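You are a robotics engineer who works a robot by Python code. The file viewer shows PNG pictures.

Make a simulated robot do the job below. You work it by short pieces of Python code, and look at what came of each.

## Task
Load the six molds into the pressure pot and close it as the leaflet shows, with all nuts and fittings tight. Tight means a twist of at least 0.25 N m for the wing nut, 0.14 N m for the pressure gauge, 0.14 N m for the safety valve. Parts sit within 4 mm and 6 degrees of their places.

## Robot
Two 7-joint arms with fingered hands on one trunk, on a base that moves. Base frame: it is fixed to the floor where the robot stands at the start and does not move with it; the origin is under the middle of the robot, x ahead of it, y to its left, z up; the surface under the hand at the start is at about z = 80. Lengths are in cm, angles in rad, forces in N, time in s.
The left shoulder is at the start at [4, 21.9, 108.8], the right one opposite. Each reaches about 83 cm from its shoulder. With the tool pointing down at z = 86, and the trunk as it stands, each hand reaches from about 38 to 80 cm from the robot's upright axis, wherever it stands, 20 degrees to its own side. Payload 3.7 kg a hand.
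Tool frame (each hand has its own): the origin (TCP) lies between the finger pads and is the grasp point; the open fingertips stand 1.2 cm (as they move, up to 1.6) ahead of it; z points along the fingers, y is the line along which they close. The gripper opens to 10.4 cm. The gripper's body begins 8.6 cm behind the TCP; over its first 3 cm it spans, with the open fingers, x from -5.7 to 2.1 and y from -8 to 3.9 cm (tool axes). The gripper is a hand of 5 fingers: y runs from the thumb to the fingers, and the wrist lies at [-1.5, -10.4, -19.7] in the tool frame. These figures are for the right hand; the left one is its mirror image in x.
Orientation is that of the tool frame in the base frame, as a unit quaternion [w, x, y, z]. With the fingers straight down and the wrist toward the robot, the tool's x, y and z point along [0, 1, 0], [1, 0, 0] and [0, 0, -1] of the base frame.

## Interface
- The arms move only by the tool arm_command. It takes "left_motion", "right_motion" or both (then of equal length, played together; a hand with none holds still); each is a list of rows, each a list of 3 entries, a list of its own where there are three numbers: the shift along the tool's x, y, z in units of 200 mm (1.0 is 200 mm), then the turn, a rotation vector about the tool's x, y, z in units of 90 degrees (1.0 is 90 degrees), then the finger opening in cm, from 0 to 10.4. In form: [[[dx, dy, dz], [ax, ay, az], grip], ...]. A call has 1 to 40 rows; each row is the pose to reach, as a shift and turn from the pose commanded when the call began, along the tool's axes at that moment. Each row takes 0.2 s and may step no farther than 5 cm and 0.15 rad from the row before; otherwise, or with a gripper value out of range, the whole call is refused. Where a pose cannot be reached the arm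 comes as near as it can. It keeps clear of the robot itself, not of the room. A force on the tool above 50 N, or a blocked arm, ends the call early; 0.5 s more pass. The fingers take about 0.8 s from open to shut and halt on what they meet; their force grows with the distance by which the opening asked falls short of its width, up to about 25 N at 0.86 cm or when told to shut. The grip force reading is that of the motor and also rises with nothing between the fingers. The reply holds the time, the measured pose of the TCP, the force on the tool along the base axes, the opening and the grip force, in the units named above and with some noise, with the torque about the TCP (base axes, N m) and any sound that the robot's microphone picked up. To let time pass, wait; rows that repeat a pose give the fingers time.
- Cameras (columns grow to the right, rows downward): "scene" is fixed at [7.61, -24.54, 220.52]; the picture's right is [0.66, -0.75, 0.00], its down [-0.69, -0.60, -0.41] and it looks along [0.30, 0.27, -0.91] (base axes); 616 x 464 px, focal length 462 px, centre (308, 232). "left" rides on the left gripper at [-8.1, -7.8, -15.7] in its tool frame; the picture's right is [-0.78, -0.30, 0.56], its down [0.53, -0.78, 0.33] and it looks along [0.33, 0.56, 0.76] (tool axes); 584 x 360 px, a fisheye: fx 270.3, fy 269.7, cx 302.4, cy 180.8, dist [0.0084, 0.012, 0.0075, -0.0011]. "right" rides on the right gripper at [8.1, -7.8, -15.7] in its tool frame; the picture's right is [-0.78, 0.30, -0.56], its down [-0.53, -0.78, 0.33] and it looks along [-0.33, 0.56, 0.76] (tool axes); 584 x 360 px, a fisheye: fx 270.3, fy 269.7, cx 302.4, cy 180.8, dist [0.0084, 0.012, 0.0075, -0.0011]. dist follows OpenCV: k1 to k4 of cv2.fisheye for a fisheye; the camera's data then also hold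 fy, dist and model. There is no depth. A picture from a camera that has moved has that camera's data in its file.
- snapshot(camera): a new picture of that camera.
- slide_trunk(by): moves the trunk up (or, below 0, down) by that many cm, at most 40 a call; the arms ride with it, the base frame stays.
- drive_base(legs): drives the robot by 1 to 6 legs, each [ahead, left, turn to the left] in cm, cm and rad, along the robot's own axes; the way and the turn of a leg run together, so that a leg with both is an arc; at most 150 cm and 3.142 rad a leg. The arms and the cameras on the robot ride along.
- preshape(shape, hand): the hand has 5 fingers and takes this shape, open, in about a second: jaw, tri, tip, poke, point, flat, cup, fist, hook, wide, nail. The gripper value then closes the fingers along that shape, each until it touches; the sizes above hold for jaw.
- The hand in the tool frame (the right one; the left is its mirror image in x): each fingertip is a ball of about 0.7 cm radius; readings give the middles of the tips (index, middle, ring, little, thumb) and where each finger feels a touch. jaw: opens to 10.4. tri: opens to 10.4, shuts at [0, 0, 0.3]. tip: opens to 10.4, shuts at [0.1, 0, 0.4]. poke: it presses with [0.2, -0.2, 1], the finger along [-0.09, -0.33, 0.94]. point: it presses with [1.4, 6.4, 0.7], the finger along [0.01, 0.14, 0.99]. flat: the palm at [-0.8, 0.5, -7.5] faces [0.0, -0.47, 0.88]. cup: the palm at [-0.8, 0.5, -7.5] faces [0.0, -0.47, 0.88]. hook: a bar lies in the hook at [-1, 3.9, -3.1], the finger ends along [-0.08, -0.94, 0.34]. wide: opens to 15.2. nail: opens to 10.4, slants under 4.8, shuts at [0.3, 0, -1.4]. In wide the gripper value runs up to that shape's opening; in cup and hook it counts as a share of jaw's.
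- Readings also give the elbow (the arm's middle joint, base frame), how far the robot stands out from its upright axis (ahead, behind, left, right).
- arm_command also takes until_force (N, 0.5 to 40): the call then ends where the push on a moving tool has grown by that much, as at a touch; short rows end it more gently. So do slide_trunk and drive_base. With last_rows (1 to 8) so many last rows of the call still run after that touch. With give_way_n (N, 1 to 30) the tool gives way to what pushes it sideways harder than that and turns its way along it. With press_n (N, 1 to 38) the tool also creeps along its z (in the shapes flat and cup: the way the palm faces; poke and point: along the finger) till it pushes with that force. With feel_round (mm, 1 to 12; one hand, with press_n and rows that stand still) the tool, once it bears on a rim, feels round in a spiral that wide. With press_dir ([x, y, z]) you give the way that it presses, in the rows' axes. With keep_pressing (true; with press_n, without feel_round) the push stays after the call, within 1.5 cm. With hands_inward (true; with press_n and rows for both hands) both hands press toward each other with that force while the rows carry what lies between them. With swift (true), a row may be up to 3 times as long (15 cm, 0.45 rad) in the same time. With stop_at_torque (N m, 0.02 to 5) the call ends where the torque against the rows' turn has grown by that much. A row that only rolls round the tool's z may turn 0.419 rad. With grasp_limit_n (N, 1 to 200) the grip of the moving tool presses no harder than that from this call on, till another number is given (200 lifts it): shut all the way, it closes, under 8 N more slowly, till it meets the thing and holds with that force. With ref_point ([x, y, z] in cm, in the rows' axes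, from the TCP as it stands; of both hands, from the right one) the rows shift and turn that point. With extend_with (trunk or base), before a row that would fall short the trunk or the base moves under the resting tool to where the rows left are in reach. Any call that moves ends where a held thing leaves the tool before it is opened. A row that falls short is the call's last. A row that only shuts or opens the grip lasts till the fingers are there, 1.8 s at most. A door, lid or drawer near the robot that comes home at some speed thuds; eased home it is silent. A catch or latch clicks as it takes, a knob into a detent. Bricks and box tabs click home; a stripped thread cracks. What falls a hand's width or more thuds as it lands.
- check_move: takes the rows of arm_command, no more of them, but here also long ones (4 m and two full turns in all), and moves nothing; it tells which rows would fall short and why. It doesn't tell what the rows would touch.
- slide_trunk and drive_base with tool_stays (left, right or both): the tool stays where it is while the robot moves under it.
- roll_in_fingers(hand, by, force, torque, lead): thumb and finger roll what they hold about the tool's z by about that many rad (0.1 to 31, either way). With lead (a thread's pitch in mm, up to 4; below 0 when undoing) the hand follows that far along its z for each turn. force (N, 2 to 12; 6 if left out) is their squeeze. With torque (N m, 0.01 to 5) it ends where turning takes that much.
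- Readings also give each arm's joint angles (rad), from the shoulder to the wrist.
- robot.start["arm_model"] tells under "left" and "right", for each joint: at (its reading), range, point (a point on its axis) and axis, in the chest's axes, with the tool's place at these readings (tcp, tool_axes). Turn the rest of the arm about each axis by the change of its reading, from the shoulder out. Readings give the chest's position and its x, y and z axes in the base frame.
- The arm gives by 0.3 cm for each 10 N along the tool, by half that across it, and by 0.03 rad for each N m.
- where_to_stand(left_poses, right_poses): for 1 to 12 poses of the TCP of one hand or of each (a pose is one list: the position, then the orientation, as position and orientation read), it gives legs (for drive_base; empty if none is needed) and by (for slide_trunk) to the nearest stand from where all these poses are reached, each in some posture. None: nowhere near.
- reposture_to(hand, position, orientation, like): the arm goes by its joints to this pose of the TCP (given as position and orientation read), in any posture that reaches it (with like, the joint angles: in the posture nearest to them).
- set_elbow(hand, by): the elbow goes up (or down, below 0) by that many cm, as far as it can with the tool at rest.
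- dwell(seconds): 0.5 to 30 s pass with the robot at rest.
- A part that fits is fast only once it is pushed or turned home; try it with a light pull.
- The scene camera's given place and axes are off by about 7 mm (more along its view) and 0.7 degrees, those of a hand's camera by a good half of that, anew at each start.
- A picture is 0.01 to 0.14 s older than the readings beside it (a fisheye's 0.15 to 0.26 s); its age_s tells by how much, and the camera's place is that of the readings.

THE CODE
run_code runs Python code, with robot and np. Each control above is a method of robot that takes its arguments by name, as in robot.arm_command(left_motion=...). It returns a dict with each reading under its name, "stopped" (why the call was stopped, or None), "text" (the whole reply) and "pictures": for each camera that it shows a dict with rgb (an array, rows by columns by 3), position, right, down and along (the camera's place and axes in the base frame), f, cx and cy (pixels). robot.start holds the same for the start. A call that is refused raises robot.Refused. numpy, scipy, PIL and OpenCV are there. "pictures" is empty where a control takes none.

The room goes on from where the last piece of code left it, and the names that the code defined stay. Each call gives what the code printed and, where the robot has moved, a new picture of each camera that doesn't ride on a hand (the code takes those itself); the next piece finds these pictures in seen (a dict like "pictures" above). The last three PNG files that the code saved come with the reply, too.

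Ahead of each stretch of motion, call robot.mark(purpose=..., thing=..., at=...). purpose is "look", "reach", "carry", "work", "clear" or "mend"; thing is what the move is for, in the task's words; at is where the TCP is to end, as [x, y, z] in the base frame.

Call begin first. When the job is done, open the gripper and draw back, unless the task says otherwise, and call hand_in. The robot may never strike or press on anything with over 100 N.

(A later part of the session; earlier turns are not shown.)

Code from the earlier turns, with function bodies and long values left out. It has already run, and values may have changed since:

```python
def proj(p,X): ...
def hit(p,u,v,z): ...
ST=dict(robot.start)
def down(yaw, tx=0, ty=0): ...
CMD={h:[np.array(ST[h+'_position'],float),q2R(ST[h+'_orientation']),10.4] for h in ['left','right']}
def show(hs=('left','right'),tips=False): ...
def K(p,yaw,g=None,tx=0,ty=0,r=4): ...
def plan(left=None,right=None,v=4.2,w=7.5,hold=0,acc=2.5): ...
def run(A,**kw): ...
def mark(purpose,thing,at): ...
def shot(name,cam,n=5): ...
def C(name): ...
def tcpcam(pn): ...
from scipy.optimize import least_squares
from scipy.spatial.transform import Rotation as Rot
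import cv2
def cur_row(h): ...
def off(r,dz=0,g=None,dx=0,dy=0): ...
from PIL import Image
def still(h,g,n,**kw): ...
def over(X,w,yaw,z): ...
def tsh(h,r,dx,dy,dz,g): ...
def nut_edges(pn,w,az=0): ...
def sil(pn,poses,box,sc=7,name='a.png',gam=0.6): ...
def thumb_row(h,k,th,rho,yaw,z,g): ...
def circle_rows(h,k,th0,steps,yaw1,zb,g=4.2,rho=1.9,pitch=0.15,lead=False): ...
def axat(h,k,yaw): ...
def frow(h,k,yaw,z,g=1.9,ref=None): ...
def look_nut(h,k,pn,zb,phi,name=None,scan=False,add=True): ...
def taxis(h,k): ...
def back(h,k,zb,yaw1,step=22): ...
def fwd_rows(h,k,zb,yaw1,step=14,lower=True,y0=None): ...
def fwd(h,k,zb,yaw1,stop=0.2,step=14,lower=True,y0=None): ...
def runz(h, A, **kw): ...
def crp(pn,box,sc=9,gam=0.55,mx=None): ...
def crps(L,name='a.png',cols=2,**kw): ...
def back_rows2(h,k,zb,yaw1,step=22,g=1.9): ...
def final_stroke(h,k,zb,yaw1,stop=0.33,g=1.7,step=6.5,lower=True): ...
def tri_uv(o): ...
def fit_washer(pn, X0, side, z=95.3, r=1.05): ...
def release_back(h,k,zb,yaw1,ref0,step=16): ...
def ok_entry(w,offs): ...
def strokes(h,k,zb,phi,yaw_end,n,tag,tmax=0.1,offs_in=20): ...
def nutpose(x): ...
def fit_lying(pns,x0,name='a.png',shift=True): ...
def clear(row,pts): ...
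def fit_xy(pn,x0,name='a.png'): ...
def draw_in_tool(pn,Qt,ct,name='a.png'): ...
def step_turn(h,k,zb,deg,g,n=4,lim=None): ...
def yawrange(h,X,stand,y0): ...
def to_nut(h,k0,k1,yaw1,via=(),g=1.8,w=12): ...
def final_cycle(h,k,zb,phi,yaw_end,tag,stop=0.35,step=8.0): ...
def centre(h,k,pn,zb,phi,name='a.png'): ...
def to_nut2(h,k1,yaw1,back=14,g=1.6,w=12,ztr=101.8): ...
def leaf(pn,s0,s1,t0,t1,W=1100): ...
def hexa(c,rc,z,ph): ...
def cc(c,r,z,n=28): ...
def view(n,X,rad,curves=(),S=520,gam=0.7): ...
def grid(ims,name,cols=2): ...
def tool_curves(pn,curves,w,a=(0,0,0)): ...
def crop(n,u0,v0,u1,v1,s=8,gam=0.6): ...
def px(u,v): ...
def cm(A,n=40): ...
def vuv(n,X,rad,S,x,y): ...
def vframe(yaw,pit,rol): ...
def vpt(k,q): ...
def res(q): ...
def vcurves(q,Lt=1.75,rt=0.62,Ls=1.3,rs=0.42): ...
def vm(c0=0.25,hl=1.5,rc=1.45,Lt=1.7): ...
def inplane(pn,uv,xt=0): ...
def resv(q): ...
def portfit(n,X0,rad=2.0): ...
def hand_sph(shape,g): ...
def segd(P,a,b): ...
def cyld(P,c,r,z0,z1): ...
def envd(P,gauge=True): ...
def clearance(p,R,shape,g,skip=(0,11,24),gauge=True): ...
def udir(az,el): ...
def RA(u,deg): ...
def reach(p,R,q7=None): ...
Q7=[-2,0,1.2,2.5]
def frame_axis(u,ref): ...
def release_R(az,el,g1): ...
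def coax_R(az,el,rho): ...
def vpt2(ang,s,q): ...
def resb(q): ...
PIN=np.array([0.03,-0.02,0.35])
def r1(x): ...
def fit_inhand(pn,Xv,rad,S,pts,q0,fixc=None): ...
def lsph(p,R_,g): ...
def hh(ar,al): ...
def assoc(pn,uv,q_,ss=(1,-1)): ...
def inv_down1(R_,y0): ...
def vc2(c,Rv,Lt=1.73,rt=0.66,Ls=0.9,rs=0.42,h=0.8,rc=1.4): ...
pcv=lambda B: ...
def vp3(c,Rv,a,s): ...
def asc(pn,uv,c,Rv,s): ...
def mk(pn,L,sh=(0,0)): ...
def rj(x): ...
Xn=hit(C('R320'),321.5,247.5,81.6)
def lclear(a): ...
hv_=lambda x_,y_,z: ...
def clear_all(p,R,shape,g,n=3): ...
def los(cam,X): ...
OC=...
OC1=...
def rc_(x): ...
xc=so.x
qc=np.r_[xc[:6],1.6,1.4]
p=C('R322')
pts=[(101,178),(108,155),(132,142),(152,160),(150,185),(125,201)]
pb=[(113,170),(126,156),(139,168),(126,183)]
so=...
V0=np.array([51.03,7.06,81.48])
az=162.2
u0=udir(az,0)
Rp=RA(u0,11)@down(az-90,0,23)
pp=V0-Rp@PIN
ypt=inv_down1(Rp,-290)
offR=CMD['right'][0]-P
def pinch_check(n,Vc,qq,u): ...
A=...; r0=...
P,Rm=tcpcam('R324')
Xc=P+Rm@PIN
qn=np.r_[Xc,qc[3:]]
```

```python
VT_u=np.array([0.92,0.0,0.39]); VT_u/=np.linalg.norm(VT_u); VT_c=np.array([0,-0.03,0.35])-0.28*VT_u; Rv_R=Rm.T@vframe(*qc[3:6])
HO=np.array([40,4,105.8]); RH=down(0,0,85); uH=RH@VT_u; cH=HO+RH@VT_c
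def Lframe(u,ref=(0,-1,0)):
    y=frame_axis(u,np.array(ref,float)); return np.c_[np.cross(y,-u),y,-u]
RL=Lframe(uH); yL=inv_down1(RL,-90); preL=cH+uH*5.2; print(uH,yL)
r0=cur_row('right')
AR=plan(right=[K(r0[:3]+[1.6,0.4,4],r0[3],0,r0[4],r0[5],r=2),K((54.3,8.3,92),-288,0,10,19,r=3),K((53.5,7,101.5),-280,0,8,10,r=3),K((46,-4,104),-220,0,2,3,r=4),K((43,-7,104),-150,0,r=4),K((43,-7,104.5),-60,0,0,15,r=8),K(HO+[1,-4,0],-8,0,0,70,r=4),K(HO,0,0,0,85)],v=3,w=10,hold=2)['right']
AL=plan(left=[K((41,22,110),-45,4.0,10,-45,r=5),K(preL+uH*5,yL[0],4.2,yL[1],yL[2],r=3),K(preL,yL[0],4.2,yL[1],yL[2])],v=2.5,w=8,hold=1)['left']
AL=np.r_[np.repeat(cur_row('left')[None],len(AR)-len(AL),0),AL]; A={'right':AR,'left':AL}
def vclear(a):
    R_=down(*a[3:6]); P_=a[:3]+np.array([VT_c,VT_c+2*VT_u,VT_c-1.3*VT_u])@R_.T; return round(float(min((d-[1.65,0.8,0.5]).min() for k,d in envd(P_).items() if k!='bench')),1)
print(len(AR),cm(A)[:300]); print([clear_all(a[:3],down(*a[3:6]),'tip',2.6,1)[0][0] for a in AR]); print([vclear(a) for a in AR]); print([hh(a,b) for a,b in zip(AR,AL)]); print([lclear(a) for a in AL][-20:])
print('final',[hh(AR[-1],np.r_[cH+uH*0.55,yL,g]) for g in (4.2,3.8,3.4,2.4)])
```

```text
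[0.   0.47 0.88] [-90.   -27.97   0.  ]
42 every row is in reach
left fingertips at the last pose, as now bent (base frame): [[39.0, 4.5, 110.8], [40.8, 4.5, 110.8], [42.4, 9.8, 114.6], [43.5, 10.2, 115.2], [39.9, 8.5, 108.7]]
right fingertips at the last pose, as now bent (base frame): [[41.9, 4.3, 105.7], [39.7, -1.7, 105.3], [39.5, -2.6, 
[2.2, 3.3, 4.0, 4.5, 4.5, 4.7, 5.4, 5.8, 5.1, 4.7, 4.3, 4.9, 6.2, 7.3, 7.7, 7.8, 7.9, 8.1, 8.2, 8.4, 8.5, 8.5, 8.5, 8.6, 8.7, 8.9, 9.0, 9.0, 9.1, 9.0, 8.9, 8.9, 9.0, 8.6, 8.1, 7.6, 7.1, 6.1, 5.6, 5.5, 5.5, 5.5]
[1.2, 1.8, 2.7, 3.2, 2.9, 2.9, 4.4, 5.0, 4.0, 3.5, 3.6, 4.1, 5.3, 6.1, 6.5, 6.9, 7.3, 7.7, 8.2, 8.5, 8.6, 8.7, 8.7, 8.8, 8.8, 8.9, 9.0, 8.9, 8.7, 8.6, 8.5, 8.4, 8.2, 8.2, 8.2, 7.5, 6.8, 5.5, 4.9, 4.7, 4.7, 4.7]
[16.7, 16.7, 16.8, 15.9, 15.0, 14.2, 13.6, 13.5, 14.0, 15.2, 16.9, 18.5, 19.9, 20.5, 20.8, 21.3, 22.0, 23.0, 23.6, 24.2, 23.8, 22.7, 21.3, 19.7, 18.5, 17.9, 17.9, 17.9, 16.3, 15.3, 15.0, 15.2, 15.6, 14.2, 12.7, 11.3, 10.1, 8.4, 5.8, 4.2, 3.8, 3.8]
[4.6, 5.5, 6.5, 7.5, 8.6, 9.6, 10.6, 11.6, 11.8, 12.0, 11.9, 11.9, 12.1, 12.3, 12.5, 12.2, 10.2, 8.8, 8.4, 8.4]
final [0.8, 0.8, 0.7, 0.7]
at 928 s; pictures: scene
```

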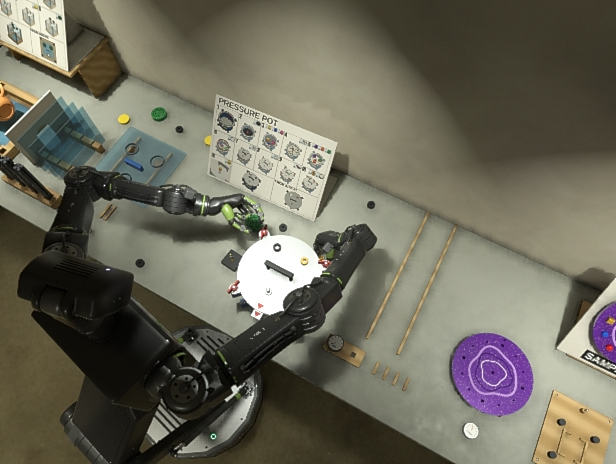

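```python
AR=plan(right=[K(r0[:3]+[1.6,0.4,4],r0[3],0,r0[4],r0[5],r=2),K((54.3,8.3,92),-288,0,10,19,r=3),K((53.5,7,101.5),-280,0,8,10,r=3),K((46,-4,104),-220,0,2,3,r=4),K((43,-7,104),-150,0,r=4),K((43,-7,104.5),-60,0,0,15,r=8),K(HO+[1,-4,0],-8,0,0,70,r=4),K(HO,0,0,0,85)],v=3.1,w=10.8,hold=2)['right']
AL=plan(left=[K((41,22,110),-45,4.0,10,-45,r=5),K(preL+uH*5,yL[0],4.2,yL[1],yL[2],r=3),K(preL,yL[0],4.2,yL[1],yL[2])],v=2.5,w=8,hold=1)['left']
AL=np.r_[np.repeat(cur_row('left')[None],len(AR)-len(AL),0),AL]; A={'right':AR,'left':AL}; print(len(AR),min(hh(a,b) for a,b in zip(AR,AL)))
assert len(AR)<=40
mark('mend','safety valve',HO)
r=run(A,swift=True); show(tips=True)
shot('L325','left',4); shot('R325','right',4)
P,Rm=tcpcam('R325'); cH=P+Rm@VT_c; uH=Rm@VT_u; RvH=Rm@Rv_R; cv=vc2(cH,RvH)
XL=cH+uH*0.7; XR=cH+uH*0.3
grid([view('L325',XL,2.8,S=600),view('R325',XR,2.8,S=600),view('L325',XL,2.8,cv,S=600),view('R325',XR,2.8,cv,S=600)],'a.png')
Image.fromarray(C('R325')['rgb']).resize((1168,720),Image.BICUBIC).save('b.png')
```

```text
40 3.8
t 940.3 stopped: None | base [-5.29, 22.23, 0.003] chest z 115.23
left p [ 39.97   6.69 110.18] ypt [-89.8 -28.   -0.3] cmd-p [ 0.   -0.03 -0.07] F [1.0, 0.0, 0.2] T [-0.02, 0.0, 0.0] w 4.06 gf 0.0 q [ 1.46  0.24 -1.17  1.5   1.85 -0.87 -0.44] elb [29.73, 50.27, 112.44]
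  tips [[-0.95, 2.82, 0.41], [0.72, 2.9, 0.44], [2.46, -0.73, -5.57], [3.65, -0.79, -6.25], [-0.04, -2.86, 0.33]]
right p [ 40.11   4.15 105.8 ] ypt [ 0.1 -0.1 85.4] cmd-p [-0.11 -0.15  0.  ] F [0.1, -0.4, -0.8] T [-0.01, 0.0, -0.03] w 2.24 gf 4.9 q [ 0.12  0.9   0.01  2.01 -1.2   0.71 -2.48] elb [3.38, -24.03, 95.92]
  tips [[0.06, 1.85, 0.37], [-0.89, -0.33, -5.63], [-2.52, -0.54, -6.25], [-3.67, -0.62, -6.88], [0.01, -1.96, 0.23]]
  >> right_touch: [[0.03, 1.43, 0.51], -, -, -, [-0.06, -1.38, 0.46]]
  >> left joints allow a turn about the tool's z of: [1.571, -3.316]
  >> right joints allow a turn about the tool's z of: [6.283, -0.349]
at 940 s; pictures: scene, a.png, b.png
```

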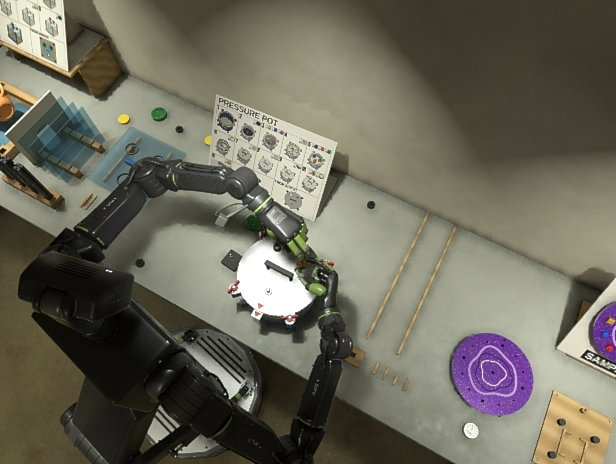

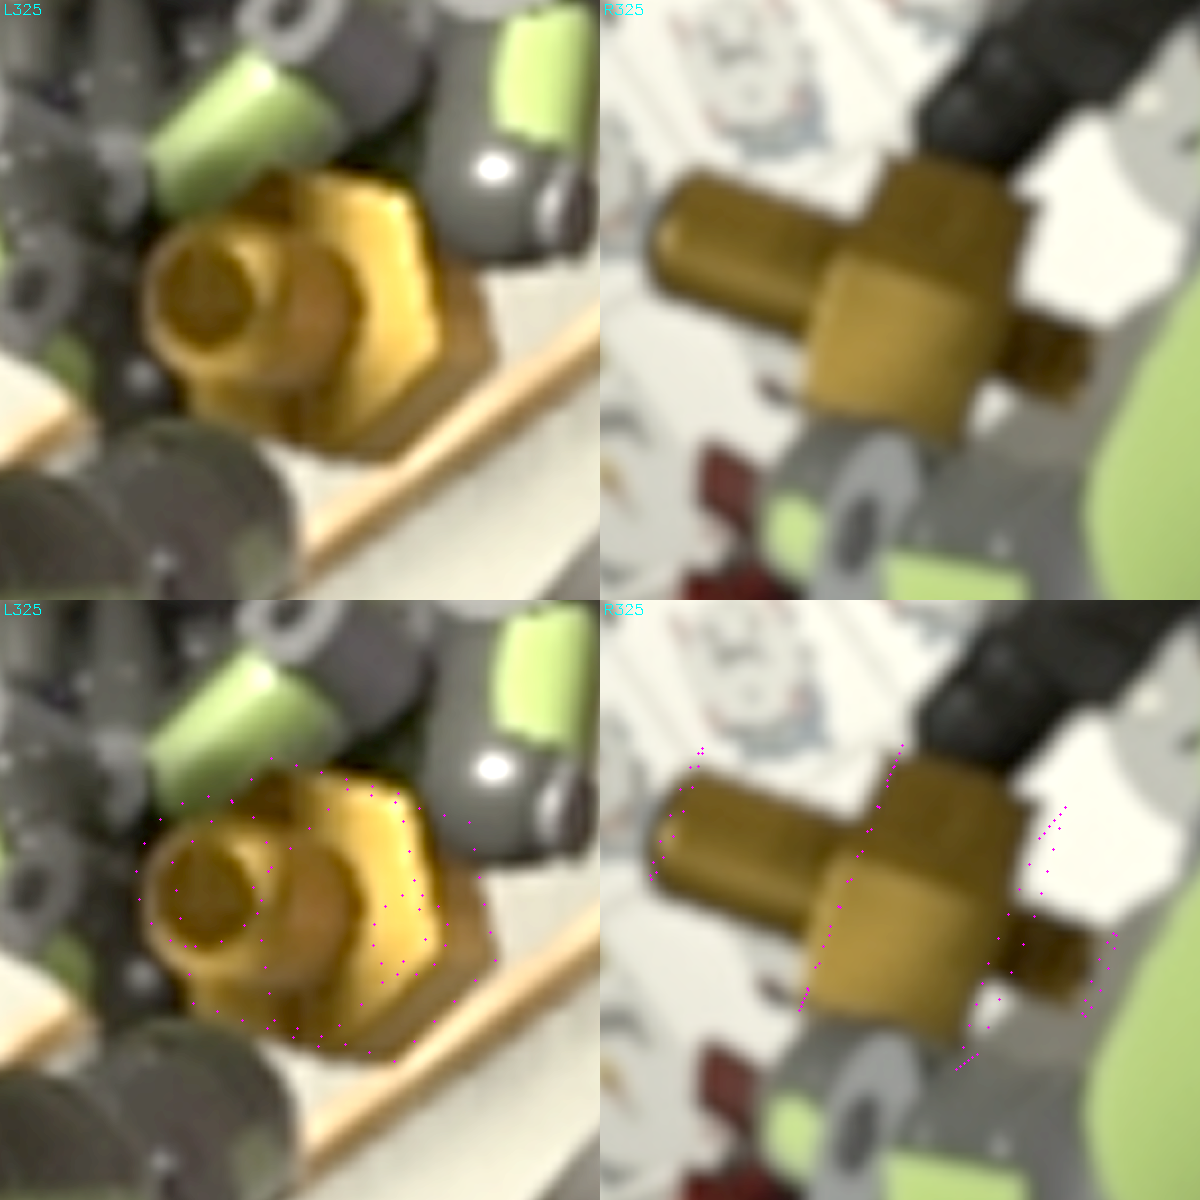

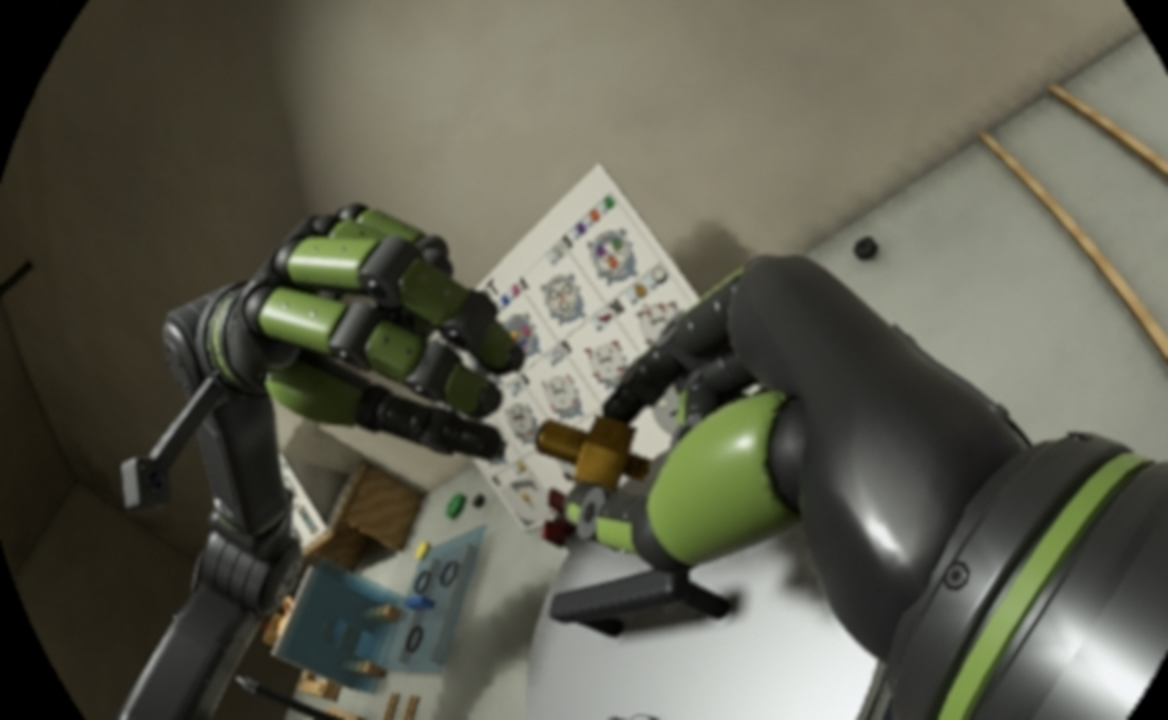

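```python
def joint_fit(nL,nR,LL,LR,ends,c0,Rv0,viewL,viewR,extra=None):
    def mk(pn,L,vw): 
        o=[]
        for v,s in L:
            uv=np.array(vuv(pn,*vw,*v)); o.append((uv,asc(pn,uv,c0,Rv0,s),s))
        return o
    oL=mk(nL,LL,viewL); oR=mk(nR,LR,viewR); print([o[1:] for o in oL],[o[1:] for o in oR])
    def RV(x): return Rot.from_rotvec(np.radians(x[3:6])).as_matrix()@Rv0
    def f(x):
        c=x[:3]; Rv=RV(x); dR=x[6:9]; out=[]
        for uv,a,s in oL: out+=list(proj(C(nL),vp3(c,Rv,a,s))-uv)
        for uv,a,s in oR: out+=list(proj(C(nR),vp3(c,Rv,a,s)+dR)-uv)
        for n,ax,v in ends: out+=list(proj(C(n),c+Rv[:,0]*ax+(dR if n==nR else 0))-np.array(vuv(n,*(viewR if n==nR else viewL),*v)))
        if extra: out+=list(extra(c,Rv,dR,x))
        return np.r_[out,dR/0.25]
    so=least_squares(f,np.r_[c0,0,0,0,0,0,0,0,0]); print(so.x.round(2),so.fun.round(1)); return so.x[:3],RV(so.x),so.x[6:9],so.x
PL,RLm=tcpcam('L325'); PR,RRm=tcpcam('R325'); tl=PL+np.array(ST['left_fingertips'])[[0,1,4]]@RLm.T
def ex(c,Rv,dR,x):
    o=[]
    for t_,uv in zip(tl,[(241.5,197.5),(251,177),(243,221)]): o+=list(0.5*(proj(C('R325'),t_+dR)-uv))
    return o+[((c+dR-PR)@RRm[:,1]+0.0)/0.08]
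cj,Rvj,dR,_=joint_fit('L325','R325',[((412,188),1),((440,355),1),((345,447),1),((193,408),1),((275,170),1),((501,362),-1),((398,466),-1)],
   [((197,400),1),((240,252),1),((290,153),1),((360,447),-1),((400,302),-1),((441,205),-1)],[('L325',2.53,(206,297)),('R325',2.53,(56,232)),('R325',-1.68,(487,372))],cH,RvH,(XL,2.8,600),(XR,2.8,600),ex)
uj=Rvj[:,0]; print('in L',RLm.T@(cj-PL),RLm.T@uj,'in R',RRm.T@(cj+dR-PR),RRm.T@uj)
grid([view('L325',XL,2.8,vc2(cj,Rvj),S=600),view('R325',XR+[0,0.5,1.5],4.5,vc2(cj+dR,Rvj)+[tl+dR],S=600)],'a.png')
```

```text
[(0, 1), (300, 1), (240, 1), (180, 1), (60, 1), (300, -1), (240, -1)] [(300, 1), (60, 1), (120, 1), (0, -1), (60, -1), (120, -1)]
[ 39.9    4.62 105.65  -4.44  -0.28  -0.06   0.23  -0.1   -0.22   0.     0.  ] [-0.5  1.2 -0.1 -0.6 -1.5  1.2  0.8  0.6 -0.1 -0.9  0.3 -0.3  0.5 -0.6 -0.4  1.7 -0.5 -0.2 -1.3 -0.7 -0.   0.2  1.1  0.9  0.3 -0.3  0.9 -0.5  1.  -1.1 -0.2 -0.6 -0.8
  0.4 -0.1  0.3  0.4 -0.2  0.2  0.9 -0.4 -0.9]
in L [ 0.1  -0.23  4.9 ] [ 0.   -0.09 -1.  ] in R [-0.24  0.01  0.47] [0.88 0.01 0.48]
at 940 s; pictures: a.png
```

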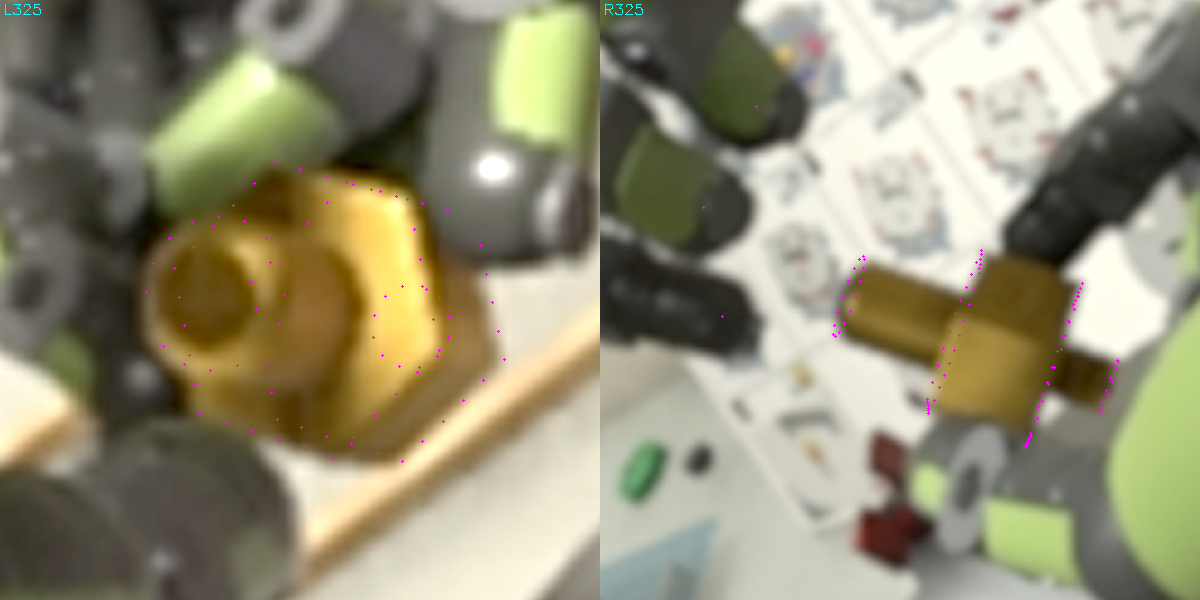

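```python
RL=Lframe(uj); yL=inv_down1(RL,-90); offL=CMD['left'][0]-PL; print(yL,offL)
fin=cj-RL@[0,-0.08,0.47]
mark('mend','safety valve',fin)
A=plan(left=[K(fin+uj*3+offL,yL[0],4.1,yL[1],yL[2],r=0.8),K(fin+offL,yL[0],4.0,yL[1],yL[2])],v=1.3,w=3,hold=1); print(len(A['left']))
r=run(A); show(tips=True)
shot('L326','left',3); shot('R326','right',3)
PL,RLm=tcpcam('L326'); print('predicted in L tool',RLm.T@(cj-PL))
tl=PL+np.array(ST['left_fingertips'])[[0,1,4]]@RLm.T
grid([view('L326',cj,3.5,S=500),view('L326',cj,3.5,vc2(cj,Rvj),S=500),view('R326',XR,3.5,S=500),view('R326',XR,3.5,vc2(cj+dR,Rvj)+[tl+dR],S=500)],'a.png')
```

```text
[-89.9  -33.11  -0.37] [ 0.17 -0.06  0.03]
8
t 941.9 stopped: None | base [-5.29, 22.22, 0.003] chest z 115.23
left p [ 39.97   4.84 106.02] ypt [-89.6 -32.8  -0.7] cmd-p [ 0.1  -0.09  0.09] F [0.2, 0.5, 0.4] T [0.0, 0.01, 0.03] w 4.0 gf 0.0 q [ 1.32  0.22 -1.17  1.5   1.82 -0.77 -0.52] elb [29.25, 49.69, 108.35]
  tips [[-0.95, 2.82, 0.41], [0.72, 2.9, 0.44], [2.46, -0.73, -5.57], [3.65, -0.79, -6.25], [-0.07, -2.74, 0.28]]
right p [ 40.1    4.12 105.79] ypt [ 0.1 -0.1 85.4] cmd-p [-0.1  -0.12  0.01] F [0.1, -1.0, -1.1] T [0.04, 0.02, 0.01] w 2.26 gf 4.8 q [ 0.12  0.9   0.01  2.01 -1.2   0.71 -2.48] elb [2.98, -24.24, 96.02]
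  tips [[0.06, 1.85, 0.37], [-0.89, -0.33, -5.63], [-2.52, -0.54, -6.25], [-3.67, -0.62, -6.88], [0.01, -1.96, 0.23]]
  >> right_touch: [[-0.02, 1.36, 0.47], -, -, -, [-0.11, -1.43, 0.38]]
  >> left joints allow a turn about the tool's z of: [1.571, -0.175]
predicted in L tool [0.07 0.08 0.52]
at 942 s; pictures: scene, a.png
```

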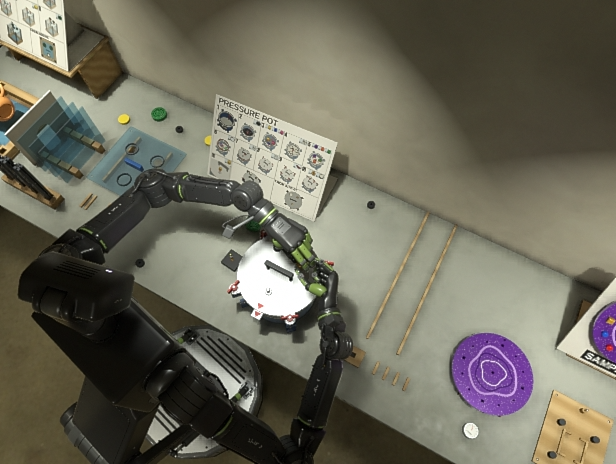

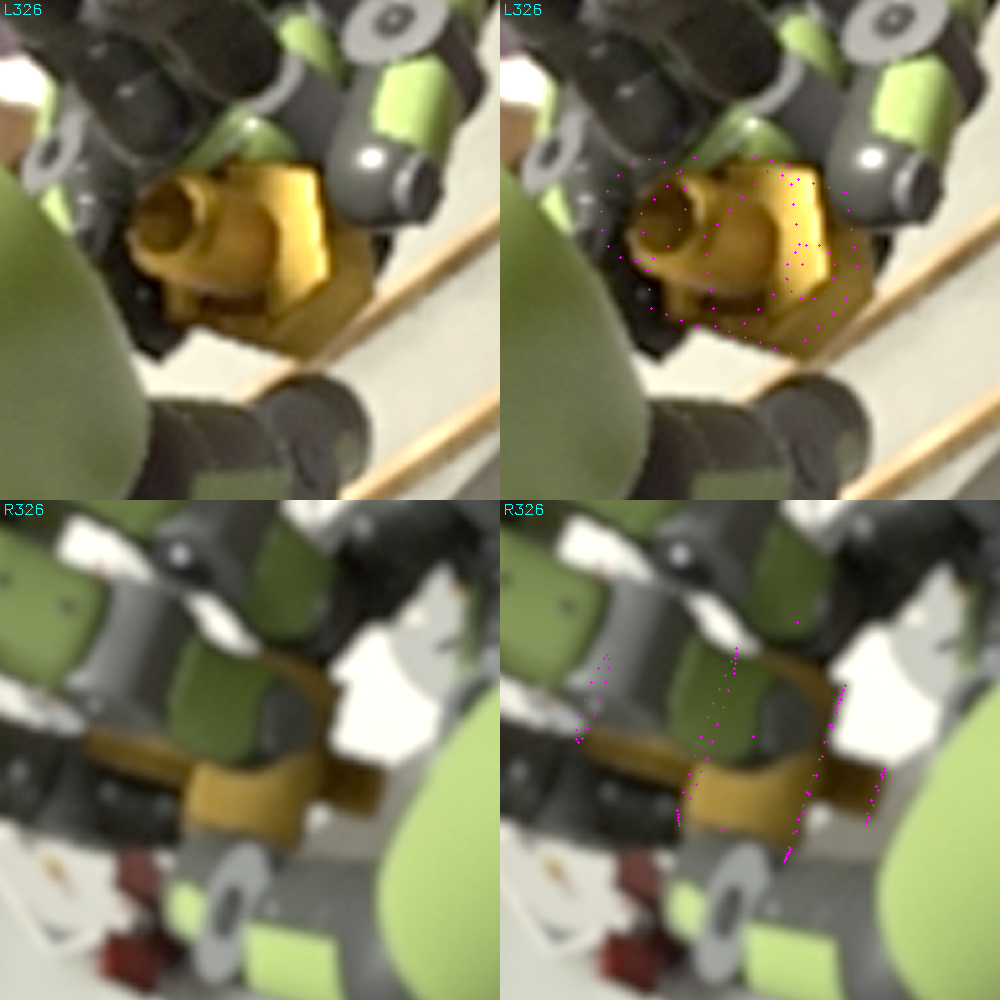

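```python
r=still('left',0,3,grasp_limit_n=7); show(tips=True)
shot('L327','left',3); PL,RLm=tcpcam('L327')
grid([view('L327',cj,3.5,S=500),view('L327',cj,3.5,vc2(PL+RLm@[0,-0.1,0.5],Rvj),S=500)],'a.png')
```

```text
t 943.7 stopped: None | base [-5.29, 22.22, 0.003] chest z 115.23
left p [ 40.01   4.81 106.07] ypt [-89.6 -32.8  -0.7] cmd-p [0. 0. 0.] F [-1.8, 1.0, 0.8] T [-0.03, 0.01, -0.02] w 1.94 gf 6.5 q [ 1.32  0.21 -1.17  1.5   1.82 -0.77 -0.52] elb [29.25, 49.69, 108.35]
  tips [[-0.98, 1.6, 0.53], [0.95, 1.67, 0.4], [2.49, -0.68, -6.3], [3.67, -0.72, -6.84], [0.05, -2.11, 0.3]]
right p [ 40.12   4.12 105.79] ypt [ 0.2 -0.3 85.4] cmd-p [-0.12 -0.12  0.01] F [1.4, 0.2, -1.5] T [0.01, -0.03, 0.02] w 2.17 gf 5.3 q [ 0.12  0.9   0.01  2.01 -1.2   0.71 -2.48] elb [2.98, -24.24, 96.02]
  tips [[0.06, 1.85, 0.37], [-0.89, -0.33, -5.63], [-2.52, -0.54, -6.25], [-3.67, -0.62, -6.88], [-0.01, -2.07, 0.34]]
  >> left_mean force: [-0.18, -0.14, 0.45]
  >> left_touch: [[-0.69, 1.05, 0.5], [0.62, 1.24, 0.45], -, -, [-0.01, -1.63, 0.34]]
  >> right_mean force: [0.15, 0.31, -1.26]
  >> right_touch: [[0.06, 1.48, 0.52], -, -, -, [-0.1, -1.33, 0.35]]
  >> left joints allow a turn about the tool's z of: [1.571, -0.175]
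at 944 s; pictures: scene, a.png
```

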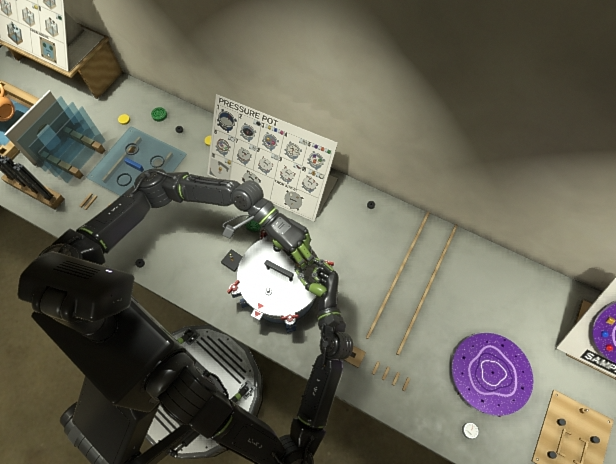

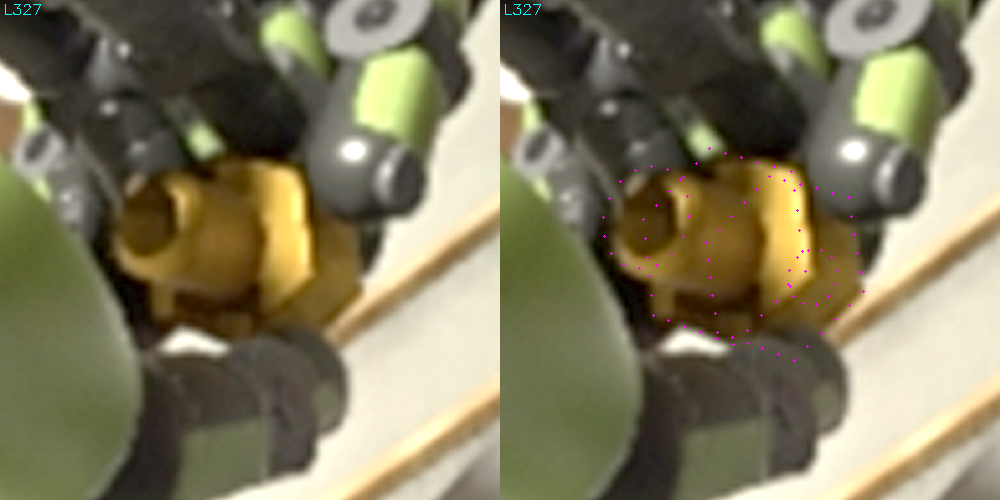

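```python
WL=np.array([-0.04,-0.16]); BRL=np.array([43.9,7.22,96.3]); Rv_t=RLm.T@Rvj
rr=cur_row('right'); rl=cur_row('left'); zR=CMD['right'][1][:,2]; print(rr,rl)
hovL=over(BRL,WL,5,99.15); WAT=np.array([44,-6.5,100.3])
A1={'right':np.array([off(rr,0,3.6),off(rr,0,5.2),off(rr,0,5.2),np.r_[rr[:3]-zR*1.0,rr[3:6],5.2],np.r_[rr[:3]-zR*3,rr[3:6],5.2]]),'left':np.array([rl]*5)}
sv=dict(CMD); CMD['right']=[A1['right'][-1][:3].copy(),CMD['right'][1],5.2]
A2=plan(right=[K(rr[:3]-zR*9,0,5.2,0,82,r=2),K(WAT,0,5.2,0,72)],left=[K((42.5,7,105),-35,0,-8,0,r=3),K(hovL+[0,0,2],5,0,r=1),K(hovL,5,0)],v=2.0,w=7,hold=2)
CMD['right']=sv['right']
A={h:np.r_[A1[h],A2[h]] for h in A1}
t=cm(A); H_=[hh(a,b) for a,b in zip(A['right'],np.c_[A['left'][:,:6],2.3+0*A['left'][:,6]])]
print(len(A['left']),t[:60],H_,[float(clearance(a[:3],down(*a[3:6]),'tip',a[6])[0]) for a in A['right']],[lclear(np.r_[a[:6],2.3]) for a in A['left']])
assert 'every row' in t
mark('carry','safety valve',[hovL[0],hovL[1],98.0])
r=run(A); show(tips=True)
shot('L328','left',6); shot('R328','right',6)
PL,RLm=tcpcam('L328'); c0=PL+RLm@np.r_[WL,0.5]; Rv0=RLm@Rv_t; Xm=BRL+[0,0,1.7]
grid([view('L328',Xm,3,S=660,gam=0.55),view('R328',Xm,3,S=660,gam=0.55),view('L328',Xm,3,vc2(c0,Rv0)+pcv(BRL),S=660,gam=0.55),view('R328',Xm,3,vc2(c0,Rv0)+pcv(BRL),S=660,gam=0.55)],'a.png')
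print(c0,Rv0[:,0])
```

```text
[ 40.    4.  105.8   0.    0.   85.    0. ] [ 40.01   4.81 106.07 -89.64 -32.77  -0.68   0.  ]
25 every row is in reach
left fingertips at the last pose, as n [0.5, 0.5, 0.5, -0.0, 0.7, 0.9, 1.5, 2.7, 3.6, 4.5, 5.6, 6.8, 7.6, 8.2, 8.9, 9.4, 9.9, 10.5, 10.9, 11.1, 11.3, 11.3, 11.3, 11.3, 11.3] [5.48, 5.53, 5.53, 5.85, 6.48, 6.58, 6.9, 7.48, 8.17, 8.92, 9.68, 9.97, 9.36, 8.59, 7.89, 7.26, 6.72, 6.31, 6.09, 6.0, 6.0, 6.0, 6.0, 6.0, 6.0] [4.7, 4.7, 4.7, 4.7, 4.7, 4.7, 4.7, 4.7, 4.8, 4.8, 4.8, 4.9, 4.9, 5.0, 4.9, 4.6, 4.2, 3.8, 3.6, 3.4, 3.1, 2.3, 2.1, 2.1, 2.1]
t 949.9 stopped: None | base [-5.29, 22.22, 0.003] chest z 115.51
left p [44.08  7.08 99.12] ypt [ 5.  -0.2 -0.3] cmd-p [-0.02  0.19  0.03] F [-0.1, -0.1, -0.2] T [0.03, -0.03, 0.0] w 1.91 gf 7.0 q [ 1.65 -0.18 -1.55  1.33  0.99 -1.6   1.57] elb [29.48, 37.09, 118.03]
  tips [[-0.98, 1.6, 0.53], [0.95, 1.67, 0.4], [2.49, -0.44, -6.65], [3.69, -0.49, -6.93], [0.05, -2.11, 0.3]]
right p [ 43.99  -6.44 100.23] ypt [-0.2  0.  72.3] cmd-p [ 0.01 -0.06  0.07] F [-0.6, 0.1, -0.2] T [-0.02, 0.01, 0.01] w 5.14 gf 0.1 q [ 0.22  0.93  0.04  1.64 -1.14  1.01 -2.8 ] elb [4.97, -24.8, 97.68]
  tips [[0.02, 3.38, 0.61], [-0.89, -0.37, -4.68], [-2.53, -0.62, -5.51], [-3.75, -0.74, -6.21], [0.03, -3.37, 0.36]]
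  >> left_mean force: [0.46, -0.04, -0.19]
  >> left_touch: [[-0.75, 1.1, 0.54], [0.61, 1.18, 0.36], -, -, [-0.15, -1.63, 0.26]]
  >> right_mean force: [-0.04, 0.52, 0.11]
  >> left joints allow a turn about the tool's z of: [2.269, -0.524]
  >> right joints allow a turn about the tool's z of: [2.269, -0.175]
[43.87  7.17 98.59] [-0.01  0.    1.  ]
at 950 s; pictures: scene, a.png
```

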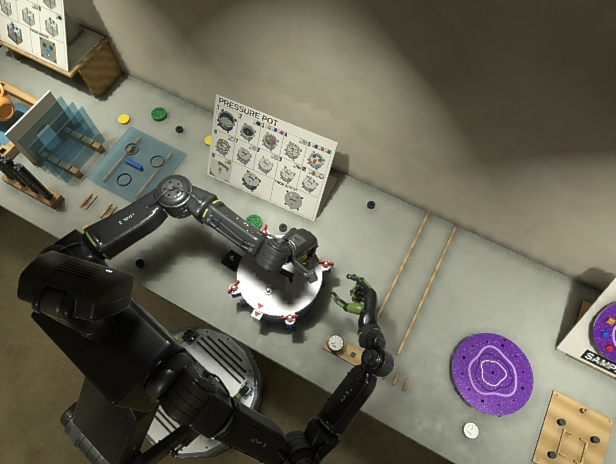

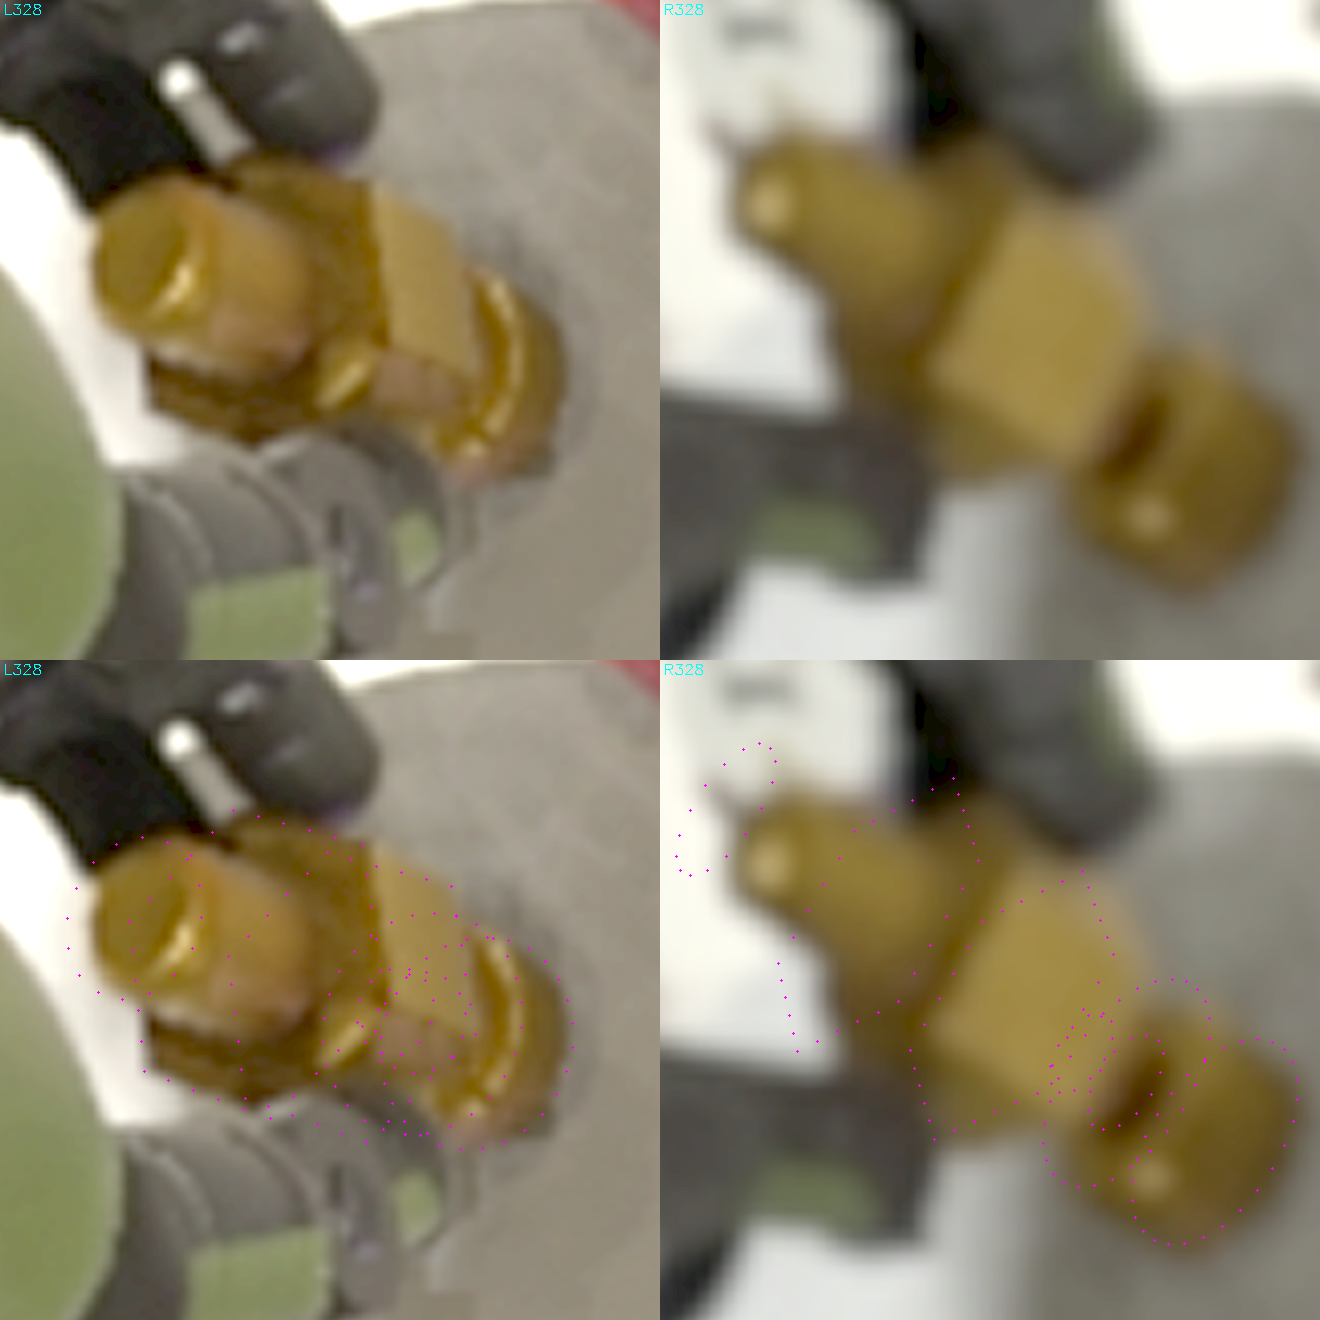

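```python
def ins_fit(nL,nR,LL,LR,ends,ring,bore,c0,Rv0,Xm,hand='left',Wh=WL,B0=BRL,ro=1.08):
    PL,RLm=tcpcam(nL); vw=(Xm,3,660)
    def ex(c,Rv,dR,x):
        B=np.r_[B0[:2]+x[9:11],96.3]; o=list(2*(proj(C(nR),B+dR)-np.array(vuv(nR,*vw,*bore))))
        for v,z in ring:
            H_=hit(C(nL),*vuv(nL,*vw,*v),z); o.append((np.linalg.norm(H_[:2]-B[:2])-ro)*12)
        t=RLm.T@(c-PL); return o+[(t[0]-Wh[0])/0.1,(t[1]-Wh[1])/0.1,(t[2]-0.55)/0.2]+list(x[3:6]/6)+list(x[9:11]/0.15)
    c,Rv,dR,x=joint_fit(nL,nR,LL,LR,ends,c0,Rv0,vw,vw,ex); B=np.r_[B0[:2]+x[9:11],96.3]; tip=c-Rv[:,0]*1.7
    print('axis',Rv[:,0].round(3),'tip',tip,'port',B,'need',(B-tip)[:2],'in tool',RLm.T@(c-PL))
    grid([view(nL,Xm,3,vc2(c,Rv)+pcv(B),S=660,gam=0.55),view(nR,Xm,3,[m+dR for m in vc2(c,Rv)+pcv(B)],S=660,gam=0.55)],'a.png')
    return c,Rv,dR,B
c1,Rv1,dR1,B1=ins_fit('L328','R328',[((372,180),1),((388,345),1),((262,449),1),((141,403),1),((456,222),-1),((483,376),-1)],
  [((270,365),1),((365,195),1),((410,462),-1),((492,310),-1),((298,490),-1)],[('L328',2.53,(148,256)),('R328',2.53,(112,180))],
  [((565,360),95.2),((525,300),95.2),((480,482),95.2),((556,420),95.2)],(479,438),c0,Rv0,Xm)
```

```text
[(0, 1), (300, 1), (240, 1), (180, 1), (0, -1), (300, -1)] [(300, 1), (0, 1), (300, -1), (0, -1), (240, -1)]
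[43.94  7.17 98.49  1.26 -0.39 -1.82 -0.03 -0.1  -0.21 -0.01  0.06] [-0.   0.5  0.2 -0.3  1.2  0.5  0.7 -0.2  0.   0.5 -1.  -0.2  0.3 -0.3 -0.8  2.  -0.  -0.9 -0.4  0.2  0.5  0.  -0.6 -0.6 -0.8 -1.1  0.4 -0.1  0.3 -0.4 -0.7  0.1 -0.
  0.7  0.3  0.2 -0.1 -0.3 -0.1  0.4 -0.1 -0.4 -0.8]
axis [-0.01 -0.02  1.  ] tip [43.97  7.21 96.79] port [43.89  7.28 96.3 ] need [-0.08  0.07] in tool [-0.04 -0.09  0.6 ]
at 950 s; pictures: a.png
```

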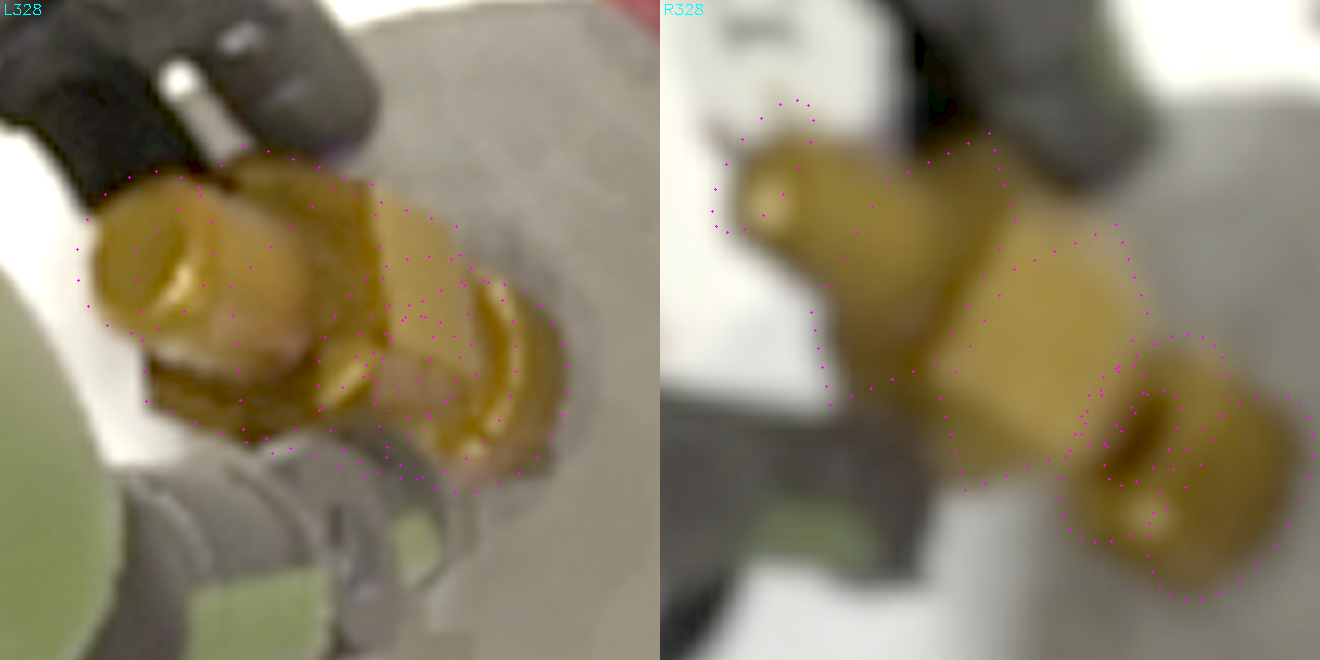

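```python
def track(n0,n1,X,rad,S=200):
    # shift of the ground plane round X between two pictures, in the first picture's geometry (cm, base axes)
    a=np.linspace(-rad,rad,S); gx,gy=np.meshgrid(X[0]+a,X[1]+a); uv=proj(C(n0),np.c_[gx.ravel(),gy.ravel(),0*gx.ravel()+X[2]])
    I=[cv2.remap(C(n)['rgb'].astype(np.float32).mean(2),uv[:,0].reshape(S,S).astype(np.float32),uv[:,1].reshape(S,S).astype(np.float32),cv2.INTER_CUBIC) for n in (n0,n1)]
    W=np.eye(2,3,dtype=np.float32); cc_,W=cv2.findTransformECC(I[0],I[1],W,cv2.MOTION_TRANSLATION,(3,100,1e-6),None,5); return -W[:,2]*2*rad/(S-1),round(cc_,3)
rl=cur_row('left'); r=run({'left':np.array([off(rl,0,None,-0.08,0.07)]*2)}); show('left')
shot('L329','left',6); shot('R329','right',6)
print('hand moved by (FR nut, black port, handle):',track('L328','L329',np.array([47.2,2,97]),2.5),track('L328','L329',np.array([41.9,16,96.3]),2),track('L328','L329',np.array([37.6,6.2,99.4]),2))
grid([view('L328',Xm,3,S=500,gam=0.55),view('L329',Xm,3,S=500,gam=0.55),view('R328',Xm,3,S=500,gam=0.55),view('R329',Xm,3,S=500,gam=0.55)],'a.png')
```

```text
t 950.4 stopped: None | base [-5.29, 22.22, 0.003] chest z 115.51
left p [44.06  7.21 99.22] ypt [ 4.9 -0.3 -0.3] cmd-p [-0.08  0.13 -0.07] F [0.0, 0.2, 0.0] T [-0.01, -0.03, -0.01] w 1.91 gf 6.9 q [ 1.65 -0.17 -1.54  1.34  0.99 -1.6   1.58] elb [29.55, 37.32, 117.93]
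  >> left_touch: [[-0.72, 1.06, 0.5], [0.59, 1.18, 0.35], -, -, [-0.13, -1.61, 0.26]]
  >> left joints allow a turn about the tool's z of: [2.269, -0.524]
hand moved by (FR nut, black port, handle): (array([-0.  , -0.01], dtype=float32), 0.997) (array([0.01, 0.02], dtype=float32), 0.998) (array([-0.,  0.], dtype=float32), 0.999)
at 950 s; pictures: scene, a.png
```

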